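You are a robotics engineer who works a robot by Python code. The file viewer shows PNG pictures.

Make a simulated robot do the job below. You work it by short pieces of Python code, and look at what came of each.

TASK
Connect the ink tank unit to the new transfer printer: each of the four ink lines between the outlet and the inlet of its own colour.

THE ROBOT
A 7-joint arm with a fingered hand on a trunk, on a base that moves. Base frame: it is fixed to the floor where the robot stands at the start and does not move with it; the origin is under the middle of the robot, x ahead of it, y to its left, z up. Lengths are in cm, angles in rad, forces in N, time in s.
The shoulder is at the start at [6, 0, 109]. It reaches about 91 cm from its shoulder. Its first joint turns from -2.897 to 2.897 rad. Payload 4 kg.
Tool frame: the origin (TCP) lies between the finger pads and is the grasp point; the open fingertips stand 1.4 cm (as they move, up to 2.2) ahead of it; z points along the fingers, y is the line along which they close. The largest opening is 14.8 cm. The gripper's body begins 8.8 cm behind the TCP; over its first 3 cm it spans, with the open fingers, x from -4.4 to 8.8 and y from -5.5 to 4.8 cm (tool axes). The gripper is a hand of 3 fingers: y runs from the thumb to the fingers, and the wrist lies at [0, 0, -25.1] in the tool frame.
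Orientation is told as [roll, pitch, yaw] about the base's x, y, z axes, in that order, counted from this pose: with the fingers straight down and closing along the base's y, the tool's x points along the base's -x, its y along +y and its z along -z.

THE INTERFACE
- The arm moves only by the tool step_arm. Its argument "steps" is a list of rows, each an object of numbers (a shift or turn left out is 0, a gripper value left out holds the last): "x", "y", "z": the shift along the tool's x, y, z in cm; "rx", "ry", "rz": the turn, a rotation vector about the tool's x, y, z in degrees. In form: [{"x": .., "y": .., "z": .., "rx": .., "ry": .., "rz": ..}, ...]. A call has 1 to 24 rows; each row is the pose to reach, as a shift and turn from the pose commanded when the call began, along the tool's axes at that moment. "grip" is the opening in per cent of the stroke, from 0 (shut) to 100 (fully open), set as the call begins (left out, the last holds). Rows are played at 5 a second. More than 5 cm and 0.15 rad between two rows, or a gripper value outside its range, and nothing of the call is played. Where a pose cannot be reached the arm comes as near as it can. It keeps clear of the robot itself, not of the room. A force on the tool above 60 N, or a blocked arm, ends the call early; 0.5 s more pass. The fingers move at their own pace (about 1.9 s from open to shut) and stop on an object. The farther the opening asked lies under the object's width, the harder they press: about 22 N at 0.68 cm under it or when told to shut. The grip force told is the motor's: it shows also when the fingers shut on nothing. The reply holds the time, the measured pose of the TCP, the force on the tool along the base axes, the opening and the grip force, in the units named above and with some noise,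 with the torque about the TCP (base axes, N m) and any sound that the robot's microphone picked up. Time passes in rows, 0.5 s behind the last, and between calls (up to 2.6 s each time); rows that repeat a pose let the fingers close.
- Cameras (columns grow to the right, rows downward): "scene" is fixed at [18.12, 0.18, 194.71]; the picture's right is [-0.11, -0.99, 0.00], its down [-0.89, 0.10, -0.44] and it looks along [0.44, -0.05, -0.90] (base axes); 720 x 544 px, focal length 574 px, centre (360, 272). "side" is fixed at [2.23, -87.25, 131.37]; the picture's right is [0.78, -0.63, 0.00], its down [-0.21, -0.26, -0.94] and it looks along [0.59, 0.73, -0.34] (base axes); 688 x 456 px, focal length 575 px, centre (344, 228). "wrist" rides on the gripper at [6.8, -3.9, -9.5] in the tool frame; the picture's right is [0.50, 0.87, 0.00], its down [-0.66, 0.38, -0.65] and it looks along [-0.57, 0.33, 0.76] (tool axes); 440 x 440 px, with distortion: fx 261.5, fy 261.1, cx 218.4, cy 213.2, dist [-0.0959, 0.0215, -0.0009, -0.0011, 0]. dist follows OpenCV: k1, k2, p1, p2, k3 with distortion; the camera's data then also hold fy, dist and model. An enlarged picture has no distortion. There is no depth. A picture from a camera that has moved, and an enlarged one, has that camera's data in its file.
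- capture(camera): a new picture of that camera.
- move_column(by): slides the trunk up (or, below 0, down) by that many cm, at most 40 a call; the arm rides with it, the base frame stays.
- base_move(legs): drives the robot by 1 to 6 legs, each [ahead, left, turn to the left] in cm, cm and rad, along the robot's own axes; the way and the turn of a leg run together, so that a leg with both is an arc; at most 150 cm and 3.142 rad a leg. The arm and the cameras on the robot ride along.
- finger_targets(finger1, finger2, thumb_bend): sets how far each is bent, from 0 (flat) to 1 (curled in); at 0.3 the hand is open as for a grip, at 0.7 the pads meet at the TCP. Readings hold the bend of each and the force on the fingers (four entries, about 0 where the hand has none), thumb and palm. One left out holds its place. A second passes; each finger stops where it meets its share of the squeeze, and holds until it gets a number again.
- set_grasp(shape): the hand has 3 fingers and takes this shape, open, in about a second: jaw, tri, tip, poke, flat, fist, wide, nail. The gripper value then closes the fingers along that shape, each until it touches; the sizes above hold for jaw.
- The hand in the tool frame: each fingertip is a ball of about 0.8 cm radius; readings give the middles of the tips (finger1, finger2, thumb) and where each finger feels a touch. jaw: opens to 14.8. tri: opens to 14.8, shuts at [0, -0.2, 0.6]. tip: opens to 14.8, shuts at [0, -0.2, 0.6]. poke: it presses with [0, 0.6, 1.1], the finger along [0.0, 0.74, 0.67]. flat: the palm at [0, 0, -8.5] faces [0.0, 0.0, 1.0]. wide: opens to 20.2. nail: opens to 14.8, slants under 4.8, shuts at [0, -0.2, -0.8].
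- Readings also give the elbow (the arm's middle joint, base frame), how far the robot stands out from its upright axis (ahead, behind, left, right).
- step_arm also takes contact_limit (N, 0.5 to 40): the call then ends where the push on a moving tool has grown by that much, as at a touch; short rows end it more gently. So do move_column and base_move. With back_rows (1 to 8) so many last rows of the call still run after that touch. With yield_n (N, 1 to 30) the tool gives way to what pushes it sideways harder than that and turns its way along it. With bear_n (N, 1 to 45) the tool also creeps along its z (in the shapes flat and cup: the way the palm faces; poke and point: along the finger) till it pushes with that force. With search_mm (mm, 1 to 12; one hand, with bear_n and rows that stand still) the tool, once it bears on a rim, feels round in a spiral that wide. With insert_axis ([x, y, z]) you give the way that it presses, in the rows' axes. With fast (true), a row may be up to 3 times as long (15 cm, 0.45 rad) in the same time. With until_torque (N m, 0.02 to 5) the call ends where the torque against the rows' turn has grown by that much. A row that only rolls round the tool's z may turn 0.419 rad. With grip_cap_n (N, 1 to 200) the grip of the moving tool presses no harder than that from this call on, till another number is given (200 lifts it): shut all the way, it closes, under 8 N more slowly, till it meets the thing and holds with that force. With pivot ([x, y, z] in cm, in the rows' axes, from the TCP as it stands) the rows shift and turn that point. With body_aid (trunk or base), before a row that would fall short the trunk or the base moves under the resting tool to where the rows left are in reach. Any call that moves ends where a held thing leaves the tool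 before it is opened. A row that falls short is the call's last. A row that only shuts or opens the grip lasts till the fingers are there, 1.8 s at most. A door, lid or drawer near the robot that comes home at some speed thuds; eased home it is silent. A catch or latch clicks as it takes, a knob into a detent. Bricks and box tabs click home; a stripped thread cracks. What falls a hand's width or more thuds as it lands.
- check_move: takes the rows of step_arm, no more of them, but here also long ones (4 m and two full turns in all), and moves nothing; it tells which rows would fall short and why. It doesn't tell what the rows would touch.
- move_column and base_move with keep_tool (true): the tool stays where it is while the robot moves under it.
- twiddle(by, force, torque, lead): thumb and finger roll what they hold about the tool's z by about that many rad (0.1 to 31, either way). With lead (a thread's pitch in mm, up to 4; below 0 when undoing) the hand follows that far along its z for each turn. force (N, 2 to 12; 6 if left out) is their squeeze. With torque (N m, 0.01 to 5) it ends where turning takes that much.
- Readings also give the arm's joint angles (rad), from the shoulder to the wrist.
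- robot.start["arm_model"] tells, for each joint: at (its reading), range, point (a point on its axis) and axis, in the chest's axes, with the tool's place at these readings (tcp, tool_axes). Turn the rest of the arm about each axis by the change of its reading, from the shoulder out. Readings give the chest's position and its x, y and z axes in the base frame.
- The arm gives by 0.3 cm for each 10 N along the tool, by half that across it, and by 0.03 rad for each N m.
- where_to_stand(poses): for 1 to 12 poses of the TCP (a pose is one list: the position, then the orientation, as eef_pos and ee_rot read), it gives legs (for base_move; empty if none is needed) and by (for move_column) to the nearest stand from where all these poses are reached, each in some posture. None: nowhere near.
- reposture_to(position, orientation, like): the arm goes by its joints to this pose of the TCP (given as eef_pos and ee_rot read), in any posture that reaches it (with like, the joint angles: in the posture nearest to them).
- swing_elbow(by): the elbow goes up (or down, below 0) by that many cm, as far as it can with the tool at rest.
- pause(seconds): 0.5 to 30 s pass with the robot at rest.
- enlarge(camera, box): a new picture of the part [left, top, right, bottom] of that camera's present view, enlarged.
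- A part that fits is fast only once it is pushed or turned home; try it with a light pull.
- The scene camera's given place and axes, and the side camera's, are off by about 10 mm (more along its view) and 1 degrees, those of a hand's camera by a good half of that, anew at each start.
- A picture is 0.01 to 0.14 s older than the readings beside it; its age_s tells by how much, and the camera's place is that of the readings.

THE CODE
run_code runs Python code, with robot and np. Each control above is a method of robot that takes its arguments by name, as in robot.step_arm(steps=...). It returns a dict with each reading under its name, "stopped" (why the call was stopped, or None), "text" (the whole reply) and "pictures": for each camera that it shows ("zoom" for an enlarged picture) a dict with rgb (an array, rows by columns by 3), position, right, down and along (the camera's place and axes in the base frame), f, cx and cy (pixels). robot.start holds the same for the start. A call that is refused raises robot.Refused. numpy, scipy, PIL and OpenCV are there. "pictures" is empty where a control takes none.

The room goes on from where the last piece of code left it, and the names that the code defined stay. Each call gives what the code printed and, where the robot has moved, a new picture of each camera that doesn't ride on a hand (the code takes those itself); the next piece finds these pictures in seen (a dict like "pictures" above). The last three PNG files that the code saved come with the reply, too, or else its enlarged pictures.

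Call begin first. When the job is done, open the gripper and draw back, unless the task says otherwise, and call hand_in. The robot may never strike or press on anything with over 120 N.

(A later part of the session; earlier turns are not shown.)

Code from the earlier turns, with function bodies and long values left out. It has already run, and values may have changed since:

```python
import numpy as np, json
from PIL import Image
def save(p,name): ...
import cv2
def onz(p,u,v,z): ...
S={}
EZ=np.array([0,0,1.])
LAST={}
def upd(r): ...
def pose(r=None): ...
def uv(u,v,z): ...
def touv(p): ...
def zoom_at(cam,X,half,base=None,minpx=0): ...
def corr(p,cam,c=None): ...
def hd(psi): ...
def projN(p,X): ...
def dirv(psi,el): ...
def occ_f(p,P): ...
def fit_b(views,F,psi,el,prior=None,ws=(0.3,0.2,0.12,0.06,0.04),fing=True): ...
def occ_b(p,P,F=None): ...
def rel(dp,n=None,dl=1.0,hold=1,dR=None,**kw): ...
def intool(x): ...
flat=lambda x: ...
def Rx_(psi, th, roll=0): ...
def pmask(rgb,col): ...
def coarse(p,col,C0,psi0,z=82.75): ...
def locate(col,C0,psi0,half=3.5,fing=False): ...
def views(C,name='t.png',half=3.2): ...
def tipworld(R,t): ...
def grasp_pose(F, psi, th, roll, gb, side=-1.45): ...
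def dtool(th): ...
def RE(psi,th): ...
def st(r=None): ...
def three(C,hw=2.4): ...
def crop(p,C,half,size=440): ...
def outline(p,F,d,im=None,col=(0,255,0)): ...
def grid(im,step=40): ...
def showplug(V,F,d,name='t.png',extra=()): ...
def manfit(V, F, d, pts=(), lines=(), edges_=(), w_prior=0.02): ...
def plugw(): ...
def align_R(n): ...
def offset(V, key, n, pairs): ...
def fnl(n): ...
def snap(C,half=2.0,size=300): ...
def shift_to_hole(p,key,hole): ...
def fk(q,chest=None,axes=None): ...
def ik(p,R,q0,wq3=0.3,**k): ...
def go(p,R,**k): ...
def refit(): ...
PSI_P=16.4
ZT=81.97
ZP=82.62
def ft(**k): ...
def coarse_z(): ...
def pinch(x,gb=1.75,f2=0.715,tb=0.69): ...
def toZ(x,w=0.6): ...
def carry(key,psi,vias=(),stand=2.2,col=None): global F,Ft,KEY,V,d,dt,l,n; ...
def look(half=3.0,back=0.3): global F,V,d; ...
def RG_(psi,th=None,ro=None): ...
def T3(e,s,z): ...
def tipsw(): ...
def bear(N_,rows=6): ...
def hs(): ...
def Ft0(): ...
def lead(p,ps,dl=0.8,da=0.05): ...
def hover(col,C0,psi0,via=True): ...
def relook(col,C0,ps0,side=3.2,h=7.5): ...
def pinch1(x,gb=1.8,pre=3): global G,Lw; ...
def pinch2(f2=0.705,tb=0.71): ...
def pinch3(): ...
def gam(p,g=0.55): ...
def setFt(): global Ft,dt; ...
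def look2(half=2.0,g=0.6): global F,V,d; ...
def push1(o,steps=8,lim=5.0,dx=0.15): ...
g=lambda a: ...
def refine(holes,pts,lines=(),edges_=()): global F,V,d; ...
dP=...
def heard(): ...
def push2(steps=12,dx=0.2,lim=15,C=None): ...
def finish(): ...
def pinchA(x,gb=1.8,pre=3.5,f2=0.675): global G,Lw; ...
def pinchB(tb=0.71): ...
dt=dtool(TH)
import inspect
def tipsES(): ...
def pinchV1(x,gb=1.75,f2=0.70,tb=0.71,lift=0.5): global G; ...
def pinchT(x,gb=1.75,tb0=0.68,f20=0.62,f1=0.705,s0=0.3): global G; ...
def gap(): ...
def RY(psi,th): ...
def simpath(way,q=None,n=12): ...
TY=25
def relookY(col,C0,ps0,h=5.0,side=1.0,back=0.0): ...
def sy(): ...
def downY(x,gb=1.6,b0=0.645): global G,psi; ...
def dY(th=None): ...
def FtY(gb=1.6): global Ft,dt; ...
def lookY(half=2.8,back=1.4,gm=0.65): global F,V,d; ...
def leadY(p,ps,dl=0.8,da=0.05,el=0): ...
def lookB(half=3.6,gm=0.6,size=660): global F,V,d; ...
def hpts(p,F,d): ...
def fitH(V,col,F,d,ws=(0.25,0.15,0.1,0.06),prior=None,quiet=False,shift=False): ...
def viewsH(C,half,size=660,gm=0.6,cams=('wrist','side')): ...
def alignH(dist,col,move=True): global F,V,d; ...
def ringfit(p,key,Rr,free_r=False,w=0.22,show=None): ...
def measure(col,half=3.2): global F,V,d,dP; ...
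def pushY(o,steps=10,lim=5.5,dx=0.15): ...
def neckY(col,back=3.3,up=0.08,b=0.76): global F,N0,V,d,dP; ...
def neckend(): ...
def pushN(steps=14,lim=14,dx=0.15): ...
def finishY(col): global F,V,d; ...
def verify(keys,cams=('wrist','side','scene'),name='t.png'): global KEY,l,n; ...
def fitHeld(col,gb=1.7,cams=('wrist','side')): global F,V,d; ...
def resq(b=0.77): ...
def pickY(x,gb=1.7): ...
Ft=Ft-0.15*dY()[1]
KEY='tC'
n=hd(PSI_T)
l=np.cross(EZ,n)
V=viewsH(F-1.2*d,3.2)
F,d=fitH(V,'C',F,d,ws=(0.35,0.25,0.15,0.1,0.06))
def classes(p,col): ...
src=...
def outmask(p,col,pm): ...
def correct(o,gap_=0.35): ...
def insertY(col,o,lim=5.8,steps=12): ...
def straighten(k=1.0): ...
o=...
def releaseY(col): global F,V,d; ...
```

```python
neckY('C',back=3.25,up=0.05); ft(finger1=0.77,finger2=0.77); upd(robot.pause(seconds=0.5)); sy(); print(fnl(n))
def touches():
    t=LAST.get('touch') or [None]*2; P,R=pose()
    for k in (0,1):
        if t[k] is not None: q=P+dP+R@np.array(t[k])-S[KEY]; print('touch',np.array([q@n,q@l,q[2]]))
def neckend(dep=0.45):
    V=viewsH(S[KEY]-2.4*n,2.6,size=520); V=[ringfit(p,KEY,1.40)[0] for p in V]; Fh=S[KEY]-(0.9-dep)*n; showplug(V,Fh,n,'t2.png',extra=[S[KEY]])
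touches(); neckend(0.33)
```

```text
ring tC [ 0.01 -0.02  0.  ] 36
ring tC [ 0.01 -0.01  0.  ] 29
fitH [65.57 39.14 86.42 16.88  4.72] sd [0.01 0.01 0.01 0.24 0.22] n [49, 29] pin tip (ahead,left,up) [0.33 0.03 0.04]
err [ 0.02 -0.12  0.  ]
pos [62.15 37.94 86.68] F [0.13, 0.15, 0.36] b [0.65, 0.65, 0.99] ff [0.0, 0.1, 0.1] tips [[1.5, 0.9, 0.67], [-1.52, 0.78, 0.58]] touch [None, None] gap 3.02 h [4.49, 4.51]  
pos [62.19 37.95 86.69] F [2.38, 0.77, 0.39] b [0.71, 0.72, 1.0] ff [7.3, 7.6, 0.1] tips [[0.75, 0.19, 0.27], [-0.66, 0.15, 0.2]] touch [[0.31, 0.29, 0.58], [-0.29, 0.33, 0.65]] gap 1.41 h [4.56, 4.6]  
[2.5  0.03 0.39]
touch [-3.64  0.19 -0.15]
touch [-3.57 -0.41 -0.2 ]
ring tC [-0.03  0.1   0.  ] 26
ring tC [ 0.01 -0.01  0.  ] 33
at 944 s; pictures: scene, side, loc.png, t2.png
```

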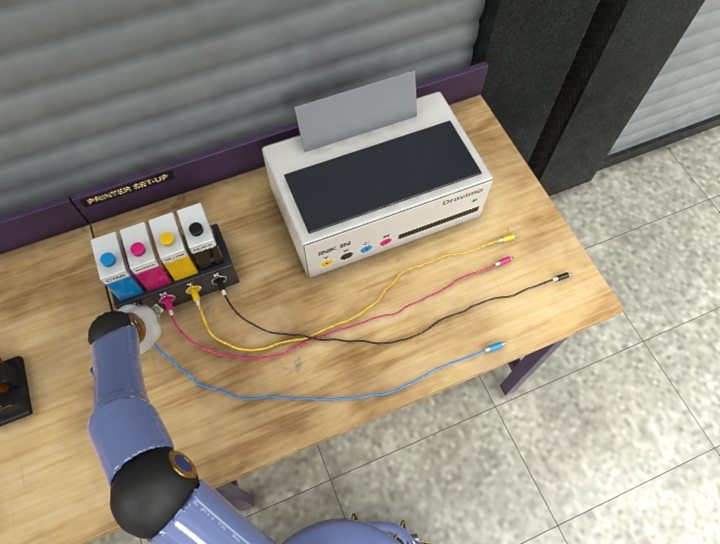

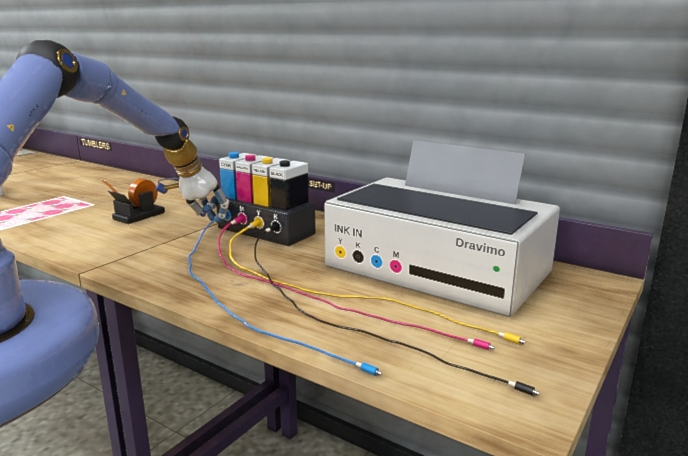

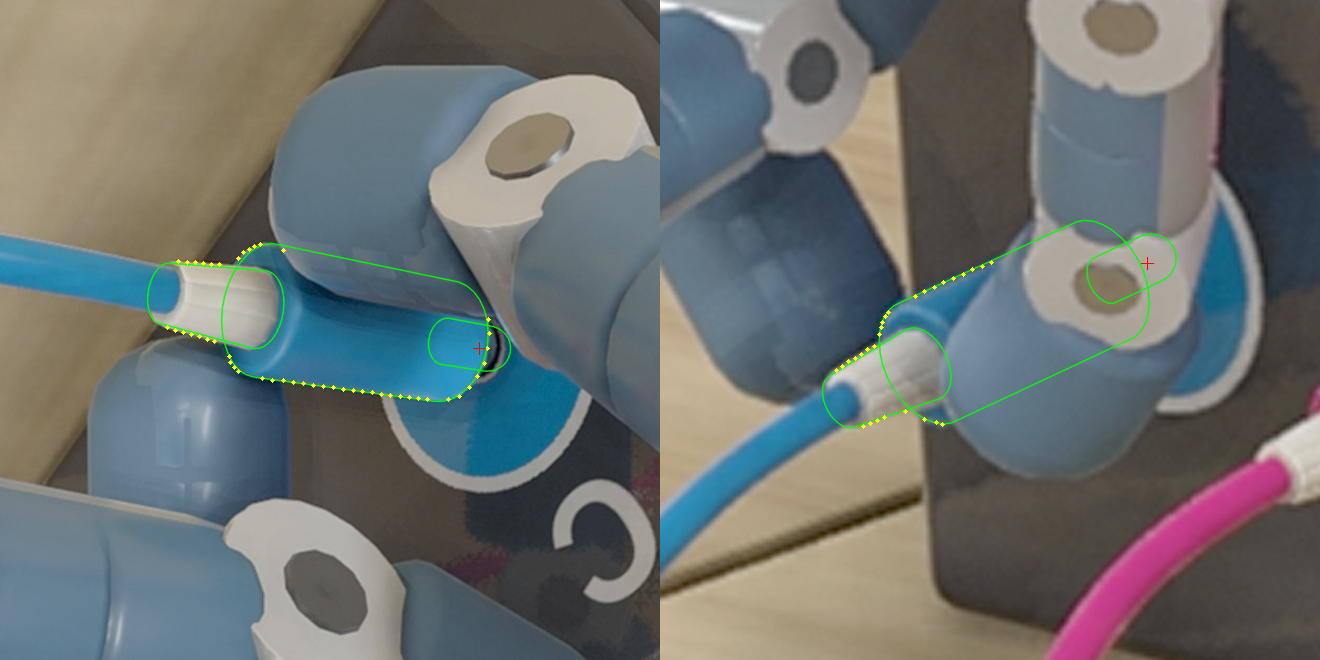

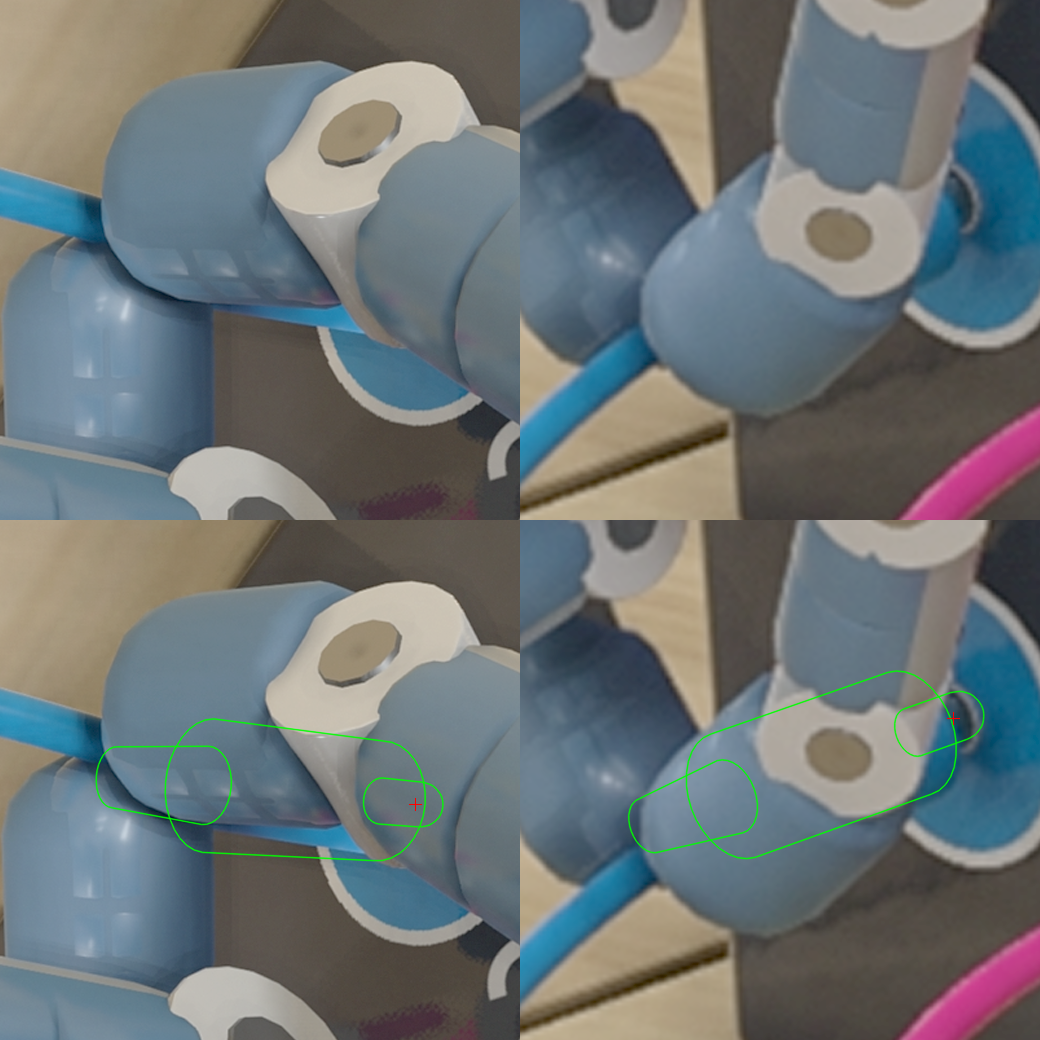

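```python
rel(0.35*n+0.1*EZ,n=3,hold=2); print(fnl(n)); rel(0.22*EZ+0.1*n,n=3,hold=2); print(fnl(n)); touches()
print(pushN(steps=12,lim=13)); touches(); neckend(0.5)
```

```text
[-2.66 -0.25  0.08]
[-3.96 -0.01 -0.6 ]
touch [-3.5   0.44 -0.12]
touch [-3.54 -0.27  0.01]
0 [-5.58 -0.09 -0.67] tips at [-3.99  0.06  0.37] gap 1.64 [0.72, 0.72] [10.4, 10.5] [] 
1 [-6.85 -0.21 -0.67] tips at [-3.89  0.02  0.24] gap 1.56 [0.72, 0.73] [10.9, 11.8] [] 
2 [-8.03 -0.13 -0.27] tips at [-3.85  0.03  0.26] gap 1.53 [0.72, 0.73] [11.4, 12.6] [] 
3 [-9.11  0.33  0.21] tips at [-3.83 -0.01  0.27] gap 1.41 [0.73, 0.73] [11.9, 12.9] [] 
4 [-10.29   0.36   0.37] tips at [-3.63 -0.02  0.29] gap 1.44 [0.73, 0.73] [12.2, 13.9] [] 
5 [-11.2   -0.25   0.64] tips at [-3.68  0.12  0.32] gap 1.51 [0.73, 0.73] [12.7, 15.0] [] 
6 [-8.91 -0.27  0.43] tips at [-3.47  0.09  0.23] gap 1.57 [0.73, 0.73] [11.6, 14.1] [] 
7 [-9.21 -0.39  0.4 ] tips at [-3.31  0.14  0.31] gap 1.57 [0.73, 0.73] [11.6, 14.0] ['heard: snap'] 
8 [-11.79  -0.39   0.64] tips at [-3.2   0.09  0.28] gap 1.49 [0.73, 0.73] [12.6, 14.9] [] 
True
touch [-2.8   0.42 -0.03]
touch [-2.88 -0.38  0.07]
ring tC [ 0.04 -0.01 -0.  ] 28
ring tC [ 0.01 -0.01  0.  ] 26
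at 958 s; pictures: scene, side, t.png, t2.png
```

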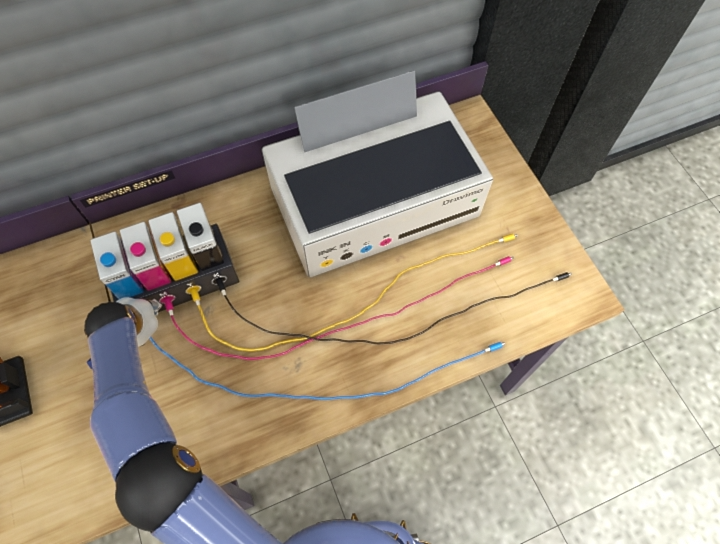

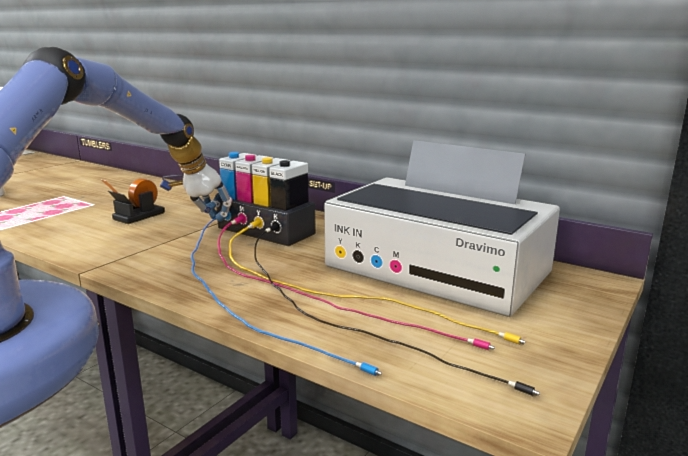

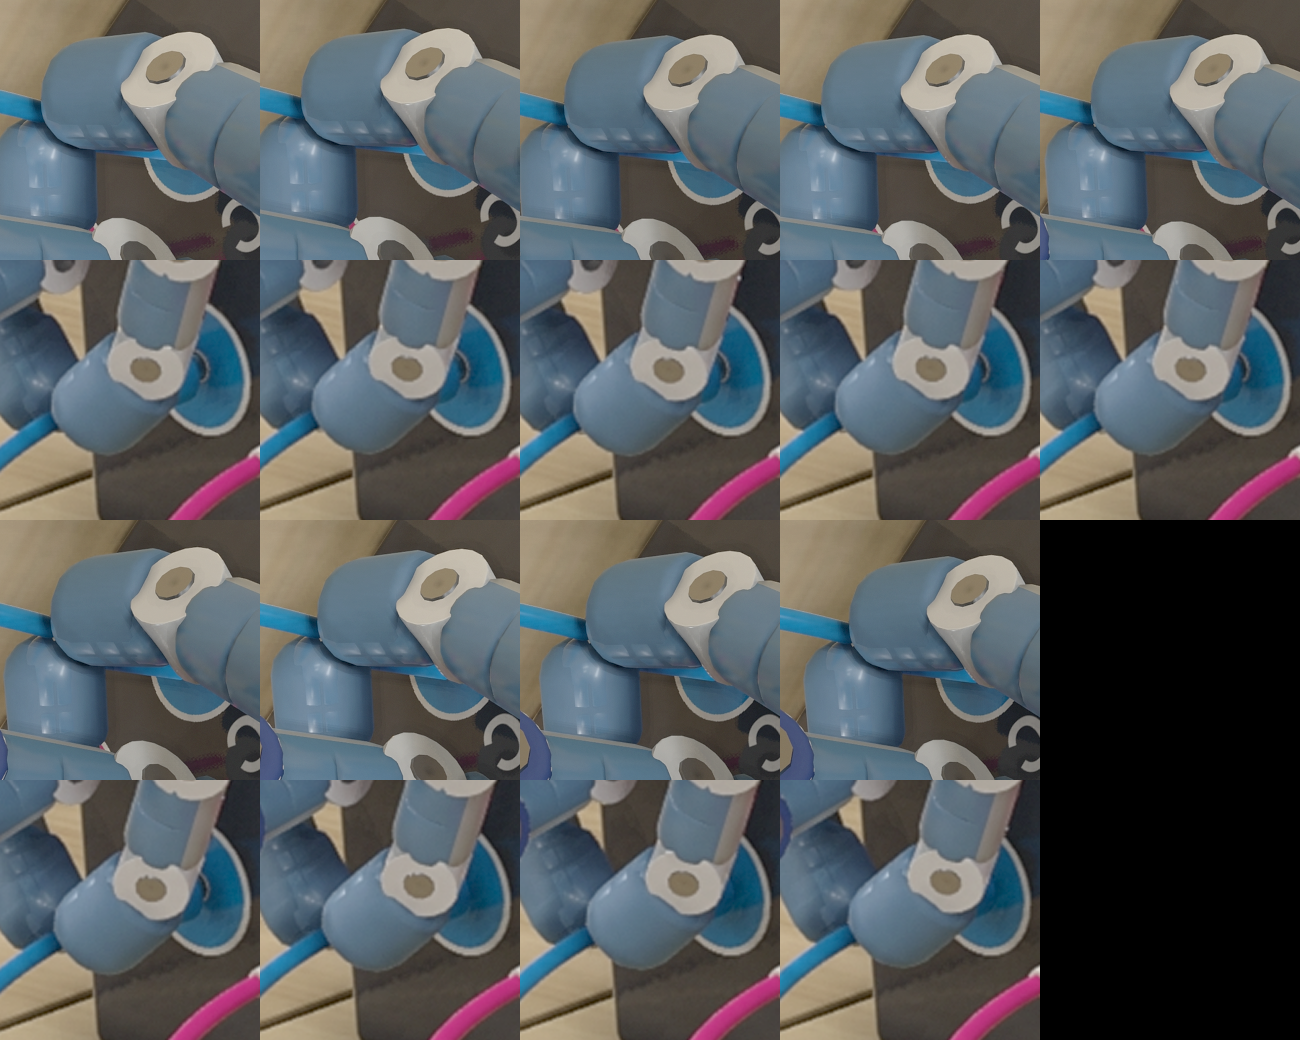

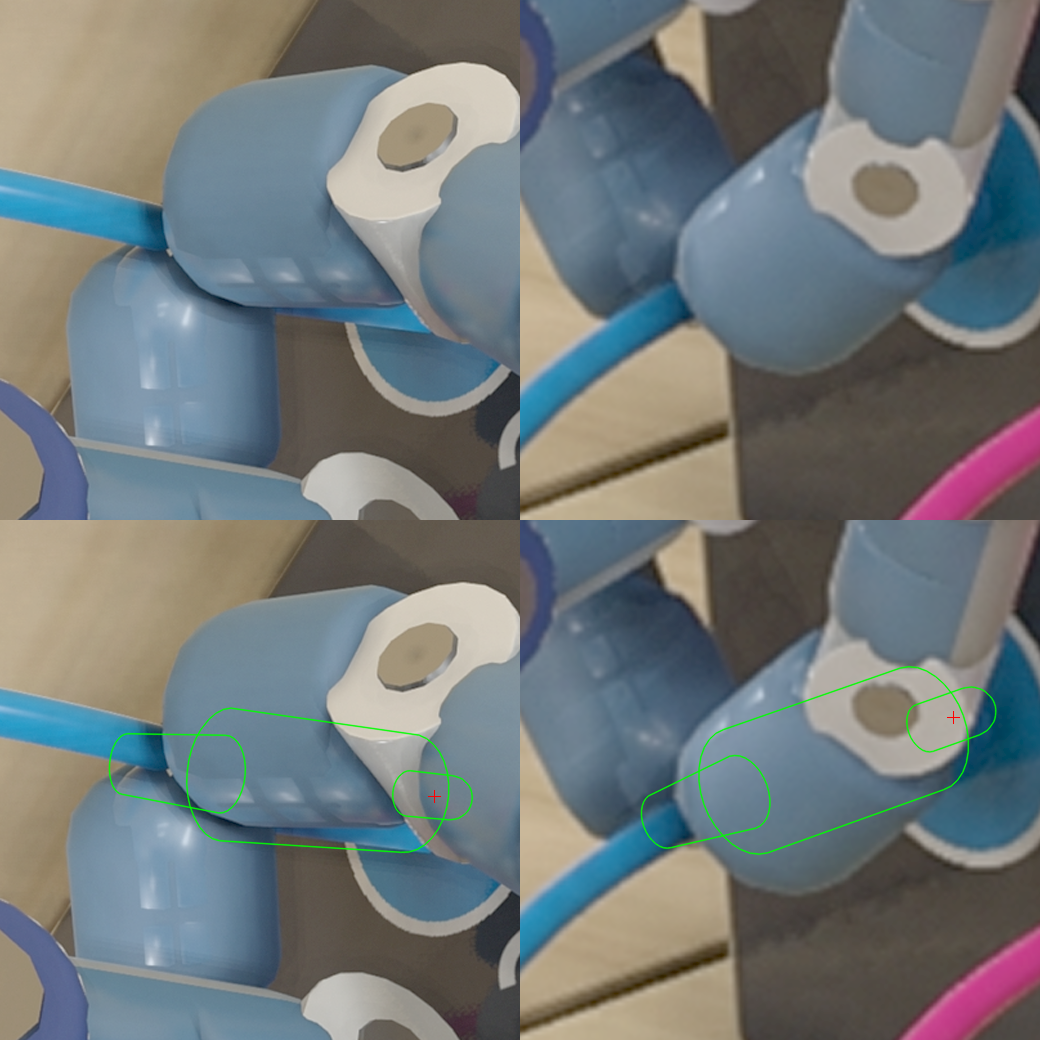

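```python
finishY('C')
go(uv(58,15,ZT+16),RY(20,TY),dl=2.0); print(LAST['joint angles'],LAST['elbow'])
sc=corr(zoom_at('scene',uv(53,-50,ZP),18),'scene'); save(sc,'sc.png')
```

```text
-9.2 -7.7 -5.8 -4.0 -2.4 -1.6 0.3 1.8 3.0 [] None
pos [62.64 38.19 86.99] F [0.08, -0.15, -0.3] b [0.63, 0.63, 1.0] ff [0.1, 0.0, 0.1] tips [[1.84, 1.13, 0.64], [-1.79, 1.09, 0.6]] touch [None, None] gap 3.63 h [4.93, 4.94]  
pos [61.89 37.98 89.18] F [0.18, -0.04, -0.21] b [0.63, 0.63, 1.0] ff [0.1, 0.0, 0.0] tips [[1.84, 1.13, 0.64], [-1.79, 1.1, 0.63]] touch [None, None] gap 3.63 h [7.12, 7.1]  
ring tC [-0.11  0.01  0.  ] 17
ring tC [ 0.01 -0.01  0.  ] 53
fitH [66.03 39.25 86.43 16.25  1.63] sd [0.01 0.01 0.01 0.27 0.22] n [45, 46] pin tip (ahead,left,up) [ 0.81 -0.01  0.  ]
pos [60.48 37.5  93.36] F [-0.1, 0.2, -0.6] b [0.63, 0.63, 1.0] ff [0.0, 0.0, 0.1] tips [[1.84, 1.13, 0.64], [-1.79, 1.1, 0.63]] touch [None, None] gap 3.63 h [11.3, 11.28]  
[-1.031, 0.466, -0.492, 1.827, 0.211, 0.482, 0.115] [16.82, 14.62, 137.47]
at 974 s; pictures: scene, side, loc.png, sc.png
```

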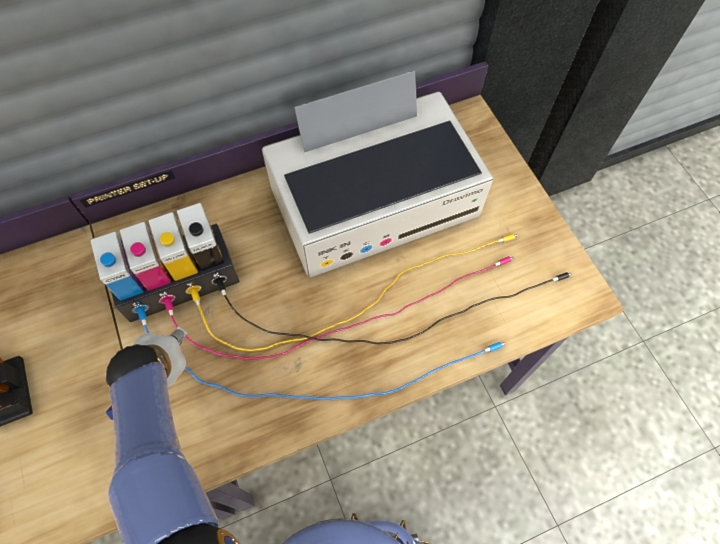

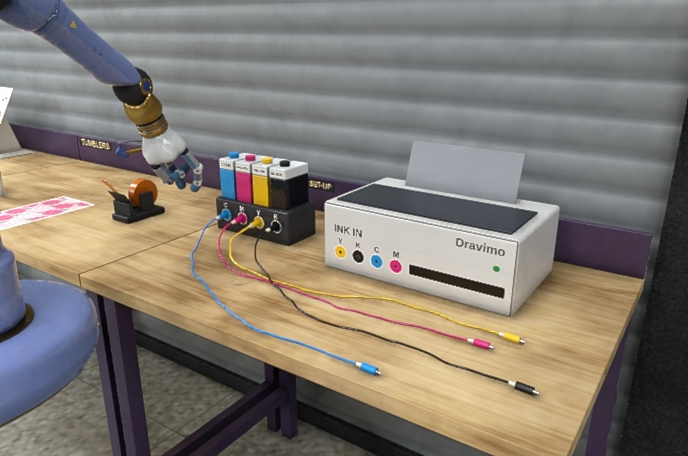

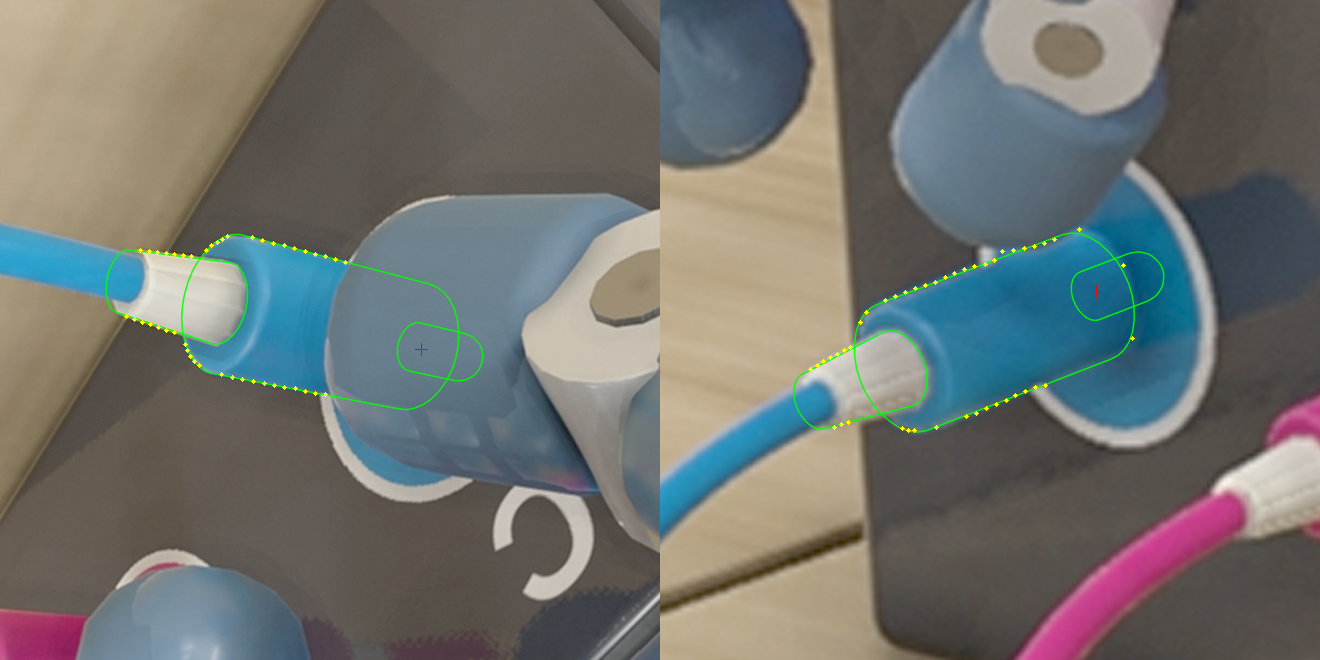

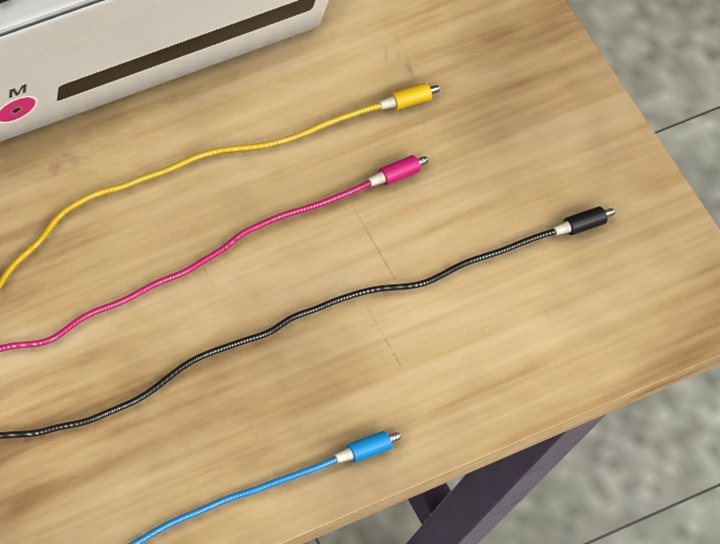

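```python
RP={}
for c,(a,b) in dict(Y=((430,92),(397,101)),M=((418,163),(385,176)),K=((605,214),(570,226)),C=((388,440),(353,452))).items():
    A=onz(sc,*a,ZP+0.1); B=onz(sc,*b,ZP+0.1); ps=np.degrees(np.arctan2(*(A-B)[1::-1])); C=(A+B)/2; C[2]=ZP; RP[c]=(C,ps); print(c,C,touv(C),round(ps,1))
print('edge',touv(onz(sc,440,468,ZT)),touv(onz(sc,700,367,ZT)))
r=upd(robot.base_move(legs=[[5.2,-21.4,0]])); print(r['text'])
print({k:(v['position'],v['along']) for k,v in r['pictures'].items()})
```

```text
Y [ 76.89 -39.98  82.62] [ 63.09 -59.41  82.62] -79.0
M [ 71.38 -37.94  82.62] [ 58.35 -55.94  82.62] -72.9
K [ 66.38 -49.59  82.62] [ 50.37 -65.79  82.62] -76.1
C [ 52.22 -31.77  82.62] [ 41.6  -44.79  82.62] -76.8
edge [ 38.84 -48.49  81.97] [ 38.65 -67.58  81.97]
time_s: 976.3
eef_pos: [56.96, 8.69, 97.96]
ee_rot: [0.434, 0.003, -1.224]
ft_force: [-0.2, -0.1, -0.4]
torque: [0.01, 0.03, -0.01]
opening: 3.56
gripper_force: 0.0
shape: fingers
bend: [0.63, 0.63, 0.99]
finger forces: [0.0, 0.0, 0.0, 0.0, 0.1, 0.0]
fingertips: [[1.84, 1.13, 0.64], [-1.79, 1.1, 0.63], [0.06, 2.78, -3.85]]
joint angles: [-1.031, 0.466, -0.492, 1.826, 0.211, 0.483, 0.115]
elbow: [22.25, -7.16, 137.39]
trunk travel left (down, up): [-52.5, 6.5]
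robot x, y, heading: [5.12, -21.5, -0.002]
stands out: [55.4, 33.0, 36.3, 32.5]
chest position: [5.36, -21.69, 108.89]
chest axes: [[1.0, -0.0015, -0.0002], [0.0015, 1.0, 0.0003], [0.0002, -0.0003, 1.0]]
{}
at 976 s; pictures: scene, side
```

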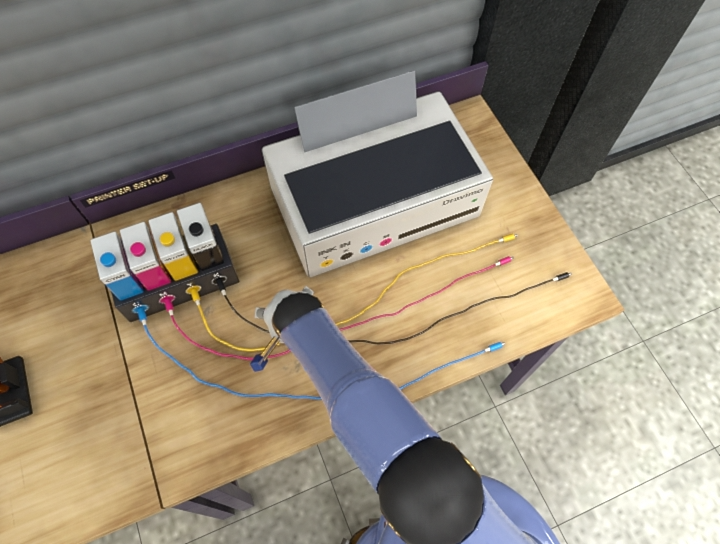

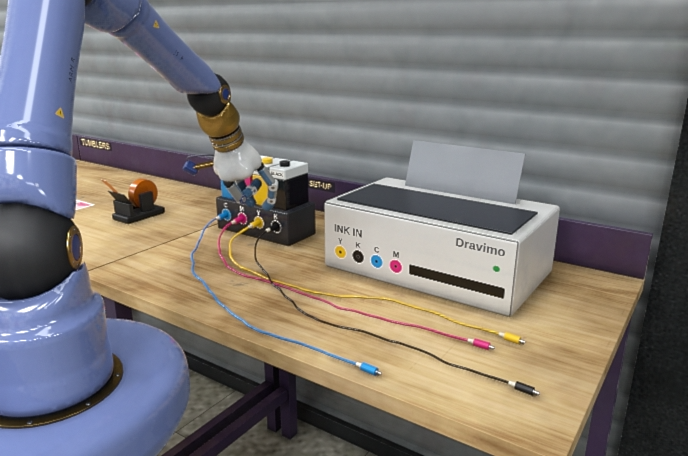

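```python
KEY='pY'; n=hd(PSI_P); l=np.cross(EZ,n)
go(uv(62.5,-25,ZT+12),RY(PSI_P,TY),dl=2.0); upd(robot.pause(seconds=0.5)); print(LAST['joint angles'],LAST['elbow'])
save(robot.capture(camera='wrist')['pictures']['wrist'],'w.png')
sh=[]
for k in ['pY','pK','pC','pM']:
    for p in viewsH(S[k],2.2,size=330):
        q,xx=ringfit(p,k,1.40,w=0.4,show=sh)
        if xx is None: sh.append(p['rgb'])
        cv2.drawMarker(sh[-1],tuple(int(round(a)) for a in projN(p,S[k])[0]),(255,255,255),cv2.MARKER_CROSS,12,1)
Image.fromarray(np.vstack([np.hstack(sh[0::2]),np.hstack(sh[1::2])])).save('t.png')
```

```text
[-0.45, 0.564, -0.258, 1.763, 0.375, 0.41, -0.342] [30.63, -13.35, 135.71]
ring pY [-0.07 -0.05  0.  ] 90
ring pY [-0.  0. -0.] 90
ring pK [-0.07 -0.05  0.  ] 74
ring pK [-0. -0.  0.] 75
ring pC [-0.08 -0.04  0.  ] 61
ring pC [-0.  0. -0.] 90
ring pM [-0.07 -0.03  0.  ] 68
ring pM [-0.   -0.01 -0.  ] 90
at 979 s; pictures: scene, side, w.png, t.png
```

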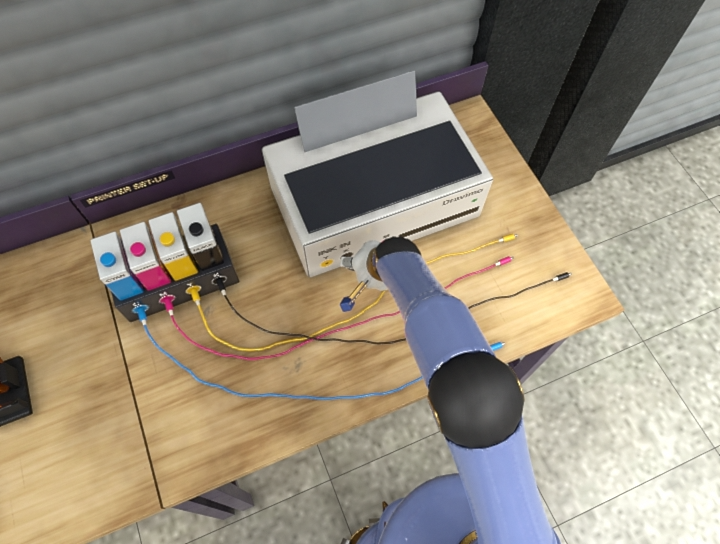

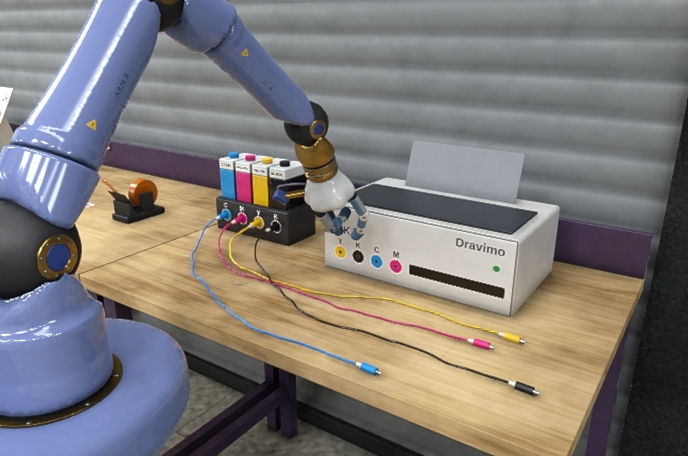

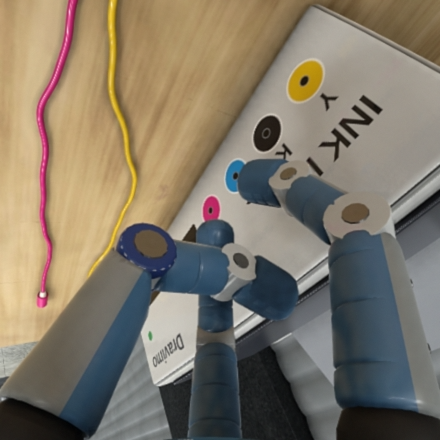

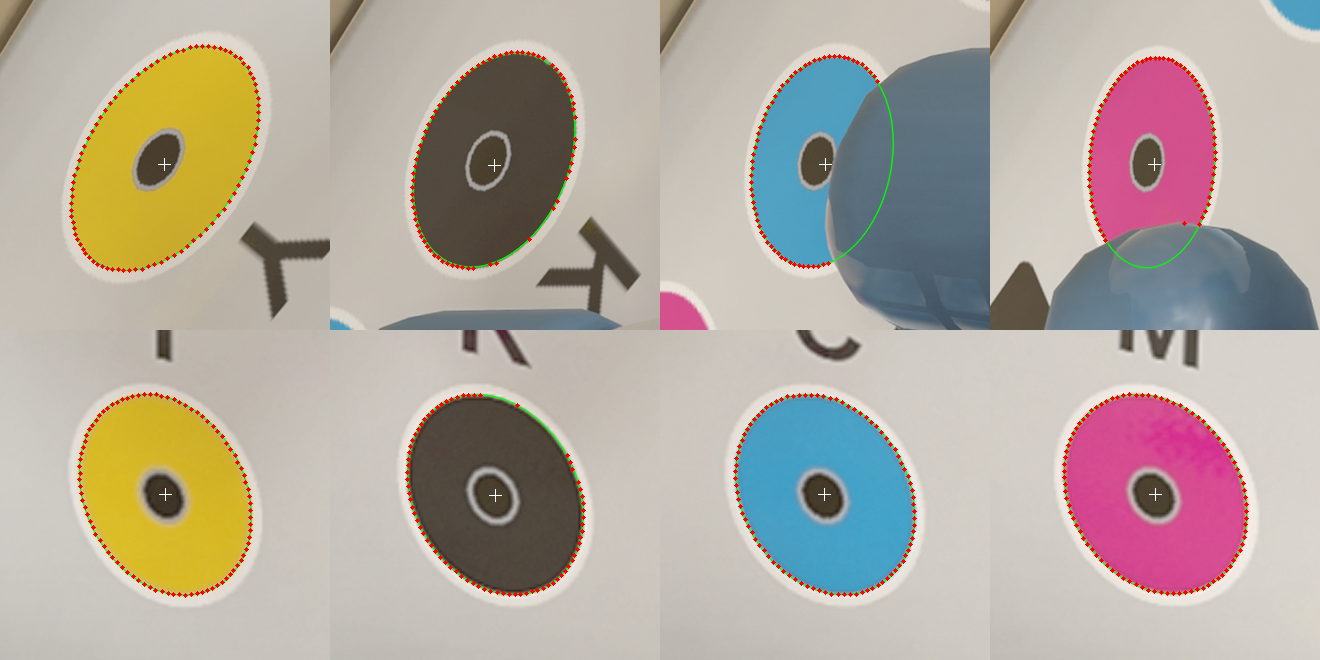

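```python
ft(finger1=0.69,finger2=0.69)
R=RY(25,TY); PP=np.array([0,0.5,0.6])
go(uv(63.5,-56,ZT+9)-R@PP,R,dl=2.0); go(uv(64.5,-57,ZT+5.5)-R@PP,R,dl=1.0,contact_limit=4); upd(robot.pause(seconds=0.5)); print(LAST['joint angles'])
save(robot.capture(camera='wrist')['pictures']['wrist'],'w.png')
x=toZ(locate('Y',*RP['Y'],half=2.6)); print(touv(x[:3]),x[3])
```

```text
[0.346, 1.0, -0.007, 1.117, 0.457, 0.763, -1.075]
plug Y [ 77.27 -41.11  82.61 -77.62   0.  ] iou 0.87 sd [0.02 0.02 0.03 0.16 0.  ]
[ 63.15 -60.59  82.62] -77.61907579444389
at 987 s; pictures: scene, side, w.png, loc.png
```

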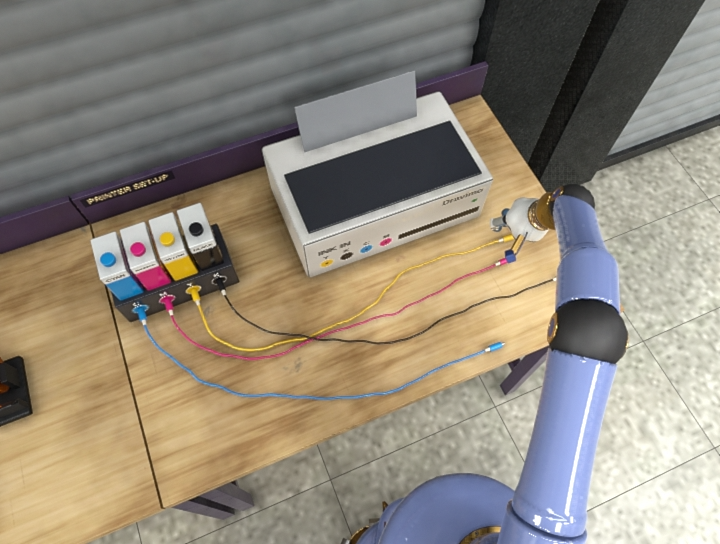

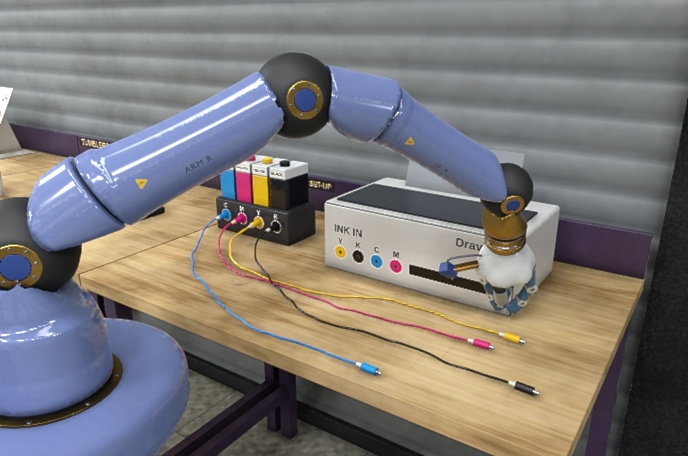

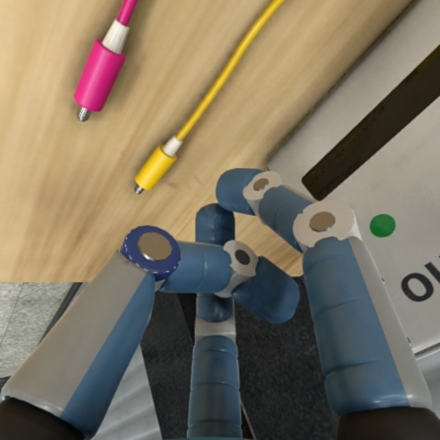

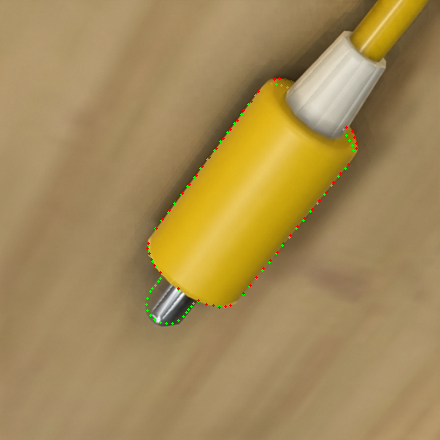

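```python
A=uv(65.5,-56.9,ZT+2.5)
go(A-R@PP,R,dl=0.8,contact_limit=3); rel([0,0,-1.9],n=19,contact_limit=1.2); sy(); rel([0,0,0.2],n=2); sy()
Nn=hd(15.8)
rel(-3.4*Nn,n=12,contact_limit=4); sy(); a=robot.capture(camera='wrist')['pictures']['wrist']['rgb']
rel(0.6*Nn,n=2); rel([0,0,4.5],n=6); upd(robot.pause(seconds=0.5))
b=robot.capture(camera='wrist')['pictures']['wrist']['rgb']; Image.fromarray(np.hstack([a,b])).save('w.png')
x=toZ(locate('Y',uv(62,-59,ZP),-55,half=3.2)); print(touv(x[:3]),x[3])
```

```text
pos [ 77.96 -37.3   83.38] F [-0.2, -0.9, 0.9] b [0.69, 0.69, 1.0] ff [0.1, 0.5, 0.0] tips [[0.84, 0.43, 0.51], [-0.86, 0.56, 0.49]] touch [None, [-1.0, 0.1, 1.55]] gap 1.71 h [1.13, 1.21] STOP stopped in row 16: the force on the tool changed by as much  
pos [ 77.98 -37.24  83.66] F [0.4, 0.4, 0.5] b [0.69, 0.69, 1.0] ff [0.0, 0.0, 0.1] tips [[0.83, 0.58, 0.61], [-0.78, 0.5, 0.55]] touch [None, None] gap 1.61 h [1.38, 1.41]  
pos [ 74.57 -38.07  83.44] F [0.1, 0.3, 1.7] b [0.69, 0.69, 1.0] ff [0.1, 0.1, 0.0] tips [[0.83, 0.58, 0.61], [-0.82, 0.46, 0.65]] touch [None, None] gap 1.65 h [1.16, 1.08]  
plug Y [ 74.54 -41.49  82.72 -85.24   0.  ] iou 0.88 sd [0.02 0.02 0.03 0.28 0.  ]
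[ 60.48 -60.28  82.62] -85.23549418303675
at 1000 s; pictures: scene, side, w.png, loc.png
```

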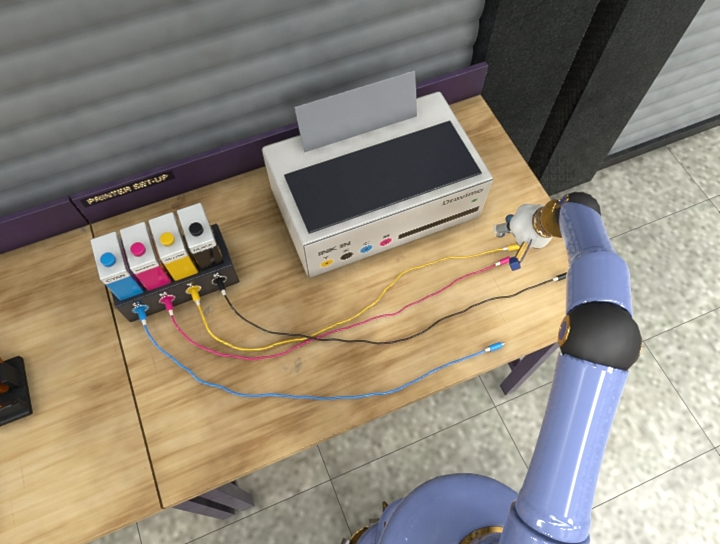

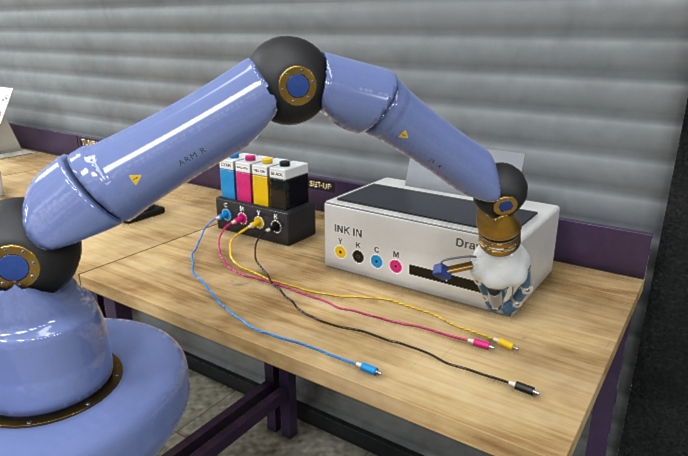

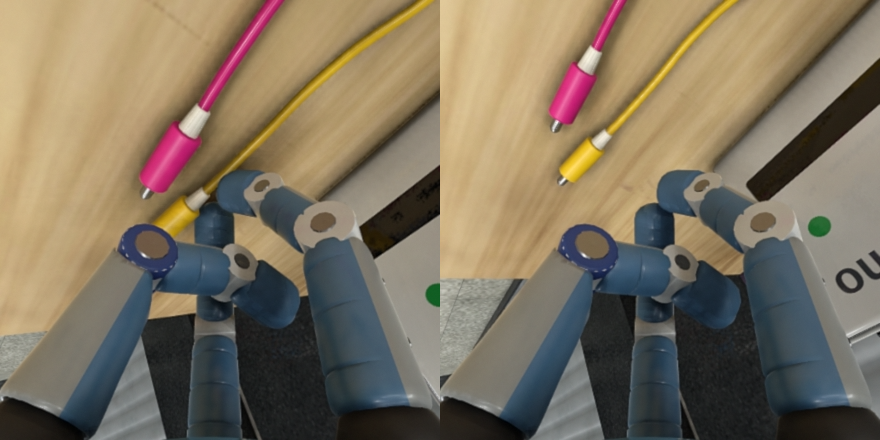

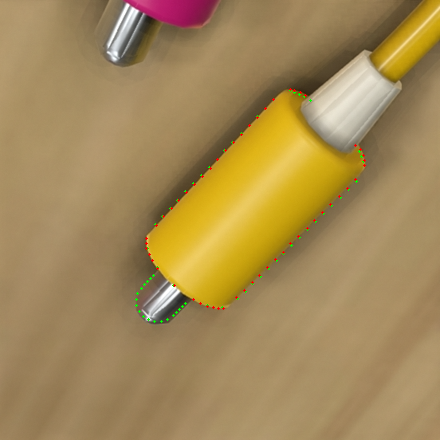

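```python
def sweep(a,b,R):
    A=uv(*a,ZT+2.6); P=pose()[0]; tg=A-R@PP
    go(np.r_[tg[:2],max(P[2],tg[2])],R,dl=1.2,contact_limit=3); go(tg,R,dl=0.8,contact_limit=3)
    rel([0,0,-2.0],n=20,contact_limit=1.2); sy(); rel([0,0,0.25],n=2)
    dv=uv(*b,0)-uv(*a,0); rel(dv,n=min(22,int(np.linalg.norm(dv)/0.4)+1),contact_limit=4); sy()
    im=robot.capture(camera='wrist')['pictures']['wrist']['rgb']
    rel(-0.6*dv/np.linalg.norm(dv),n=2); rel([0,0,3.5],n=5); return im
R=RY(16,TY)
a=sweep((59.9,-53.2),(52.8,-53.2),R)
b=sweep((64.6,-49.5),(57.2,-48.5),R)
go(uv(60,-50,ZT+7)-R@PP,R,dl=1.2); upd(robot.pause(seconds=0.5))
c=robot.capture(camera='wrist')['pictures']['wrist']['rgb']; Image.fromarray(np.hstack([a,b,c])).save('w.png')
sd_=corr(zoom_at('side',uv(56,-54,ZP),9),'side'); save(sd_,'sd.png')
```

```text
pos [ 71.45 -35.01  83.34] F [0.0, 0.0, 1.6] b [0.7, 0.69, 1.0] ff [0.1, 1.5, 0.0] tips [[0.92, 0.28, 0.5], [-0.77, 0.43, 0.61]] touch [None, [-0.91, 0.11, 1.58]] gap 1.70 h [1.04, 1.0] STOP stopped in row 17: the force on the tool changed by as much  
pos [ 64.55 -36.81  83.5 ] F [-0.3, -0.7, 0.3] b [0.69, 0.69, 1.0] ff [0.1, 0.1, 0.0] tips [[0.77, 0.55, 0.6], [-0.87, 0.32, 0.55]] touch [None, None] gap 1.66 h [1.22, 1.16]  
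pos [ 75.06 -30.46  83.47] F [1.4, -0.1, -0.6] b [0.69, 0.7, 1.0] ff [0.0, 0.0, 0.0] tips [[0.77, 0.55, 0.6], [-0.75, 0.49, 0.59]] touch [None, None] gap 1.52 h [1.19, 1.17] STOP stopped in row 16: the force on the tool changed by as much  
pos [ 67.69 -31.41  83.62] F [0.6, 0.4, -0.5] b [0.69, 0.69, 1.0] ff [0.1, 0.0, 0.0] tips [[0.77, 0.55, 0.6], [-0.88, 0.5, 0.51]] touch [None, None] gap 1.65 h [1.34, 1.4]
at 1037 s; pictures: scene, side, w.png, sd.png
```

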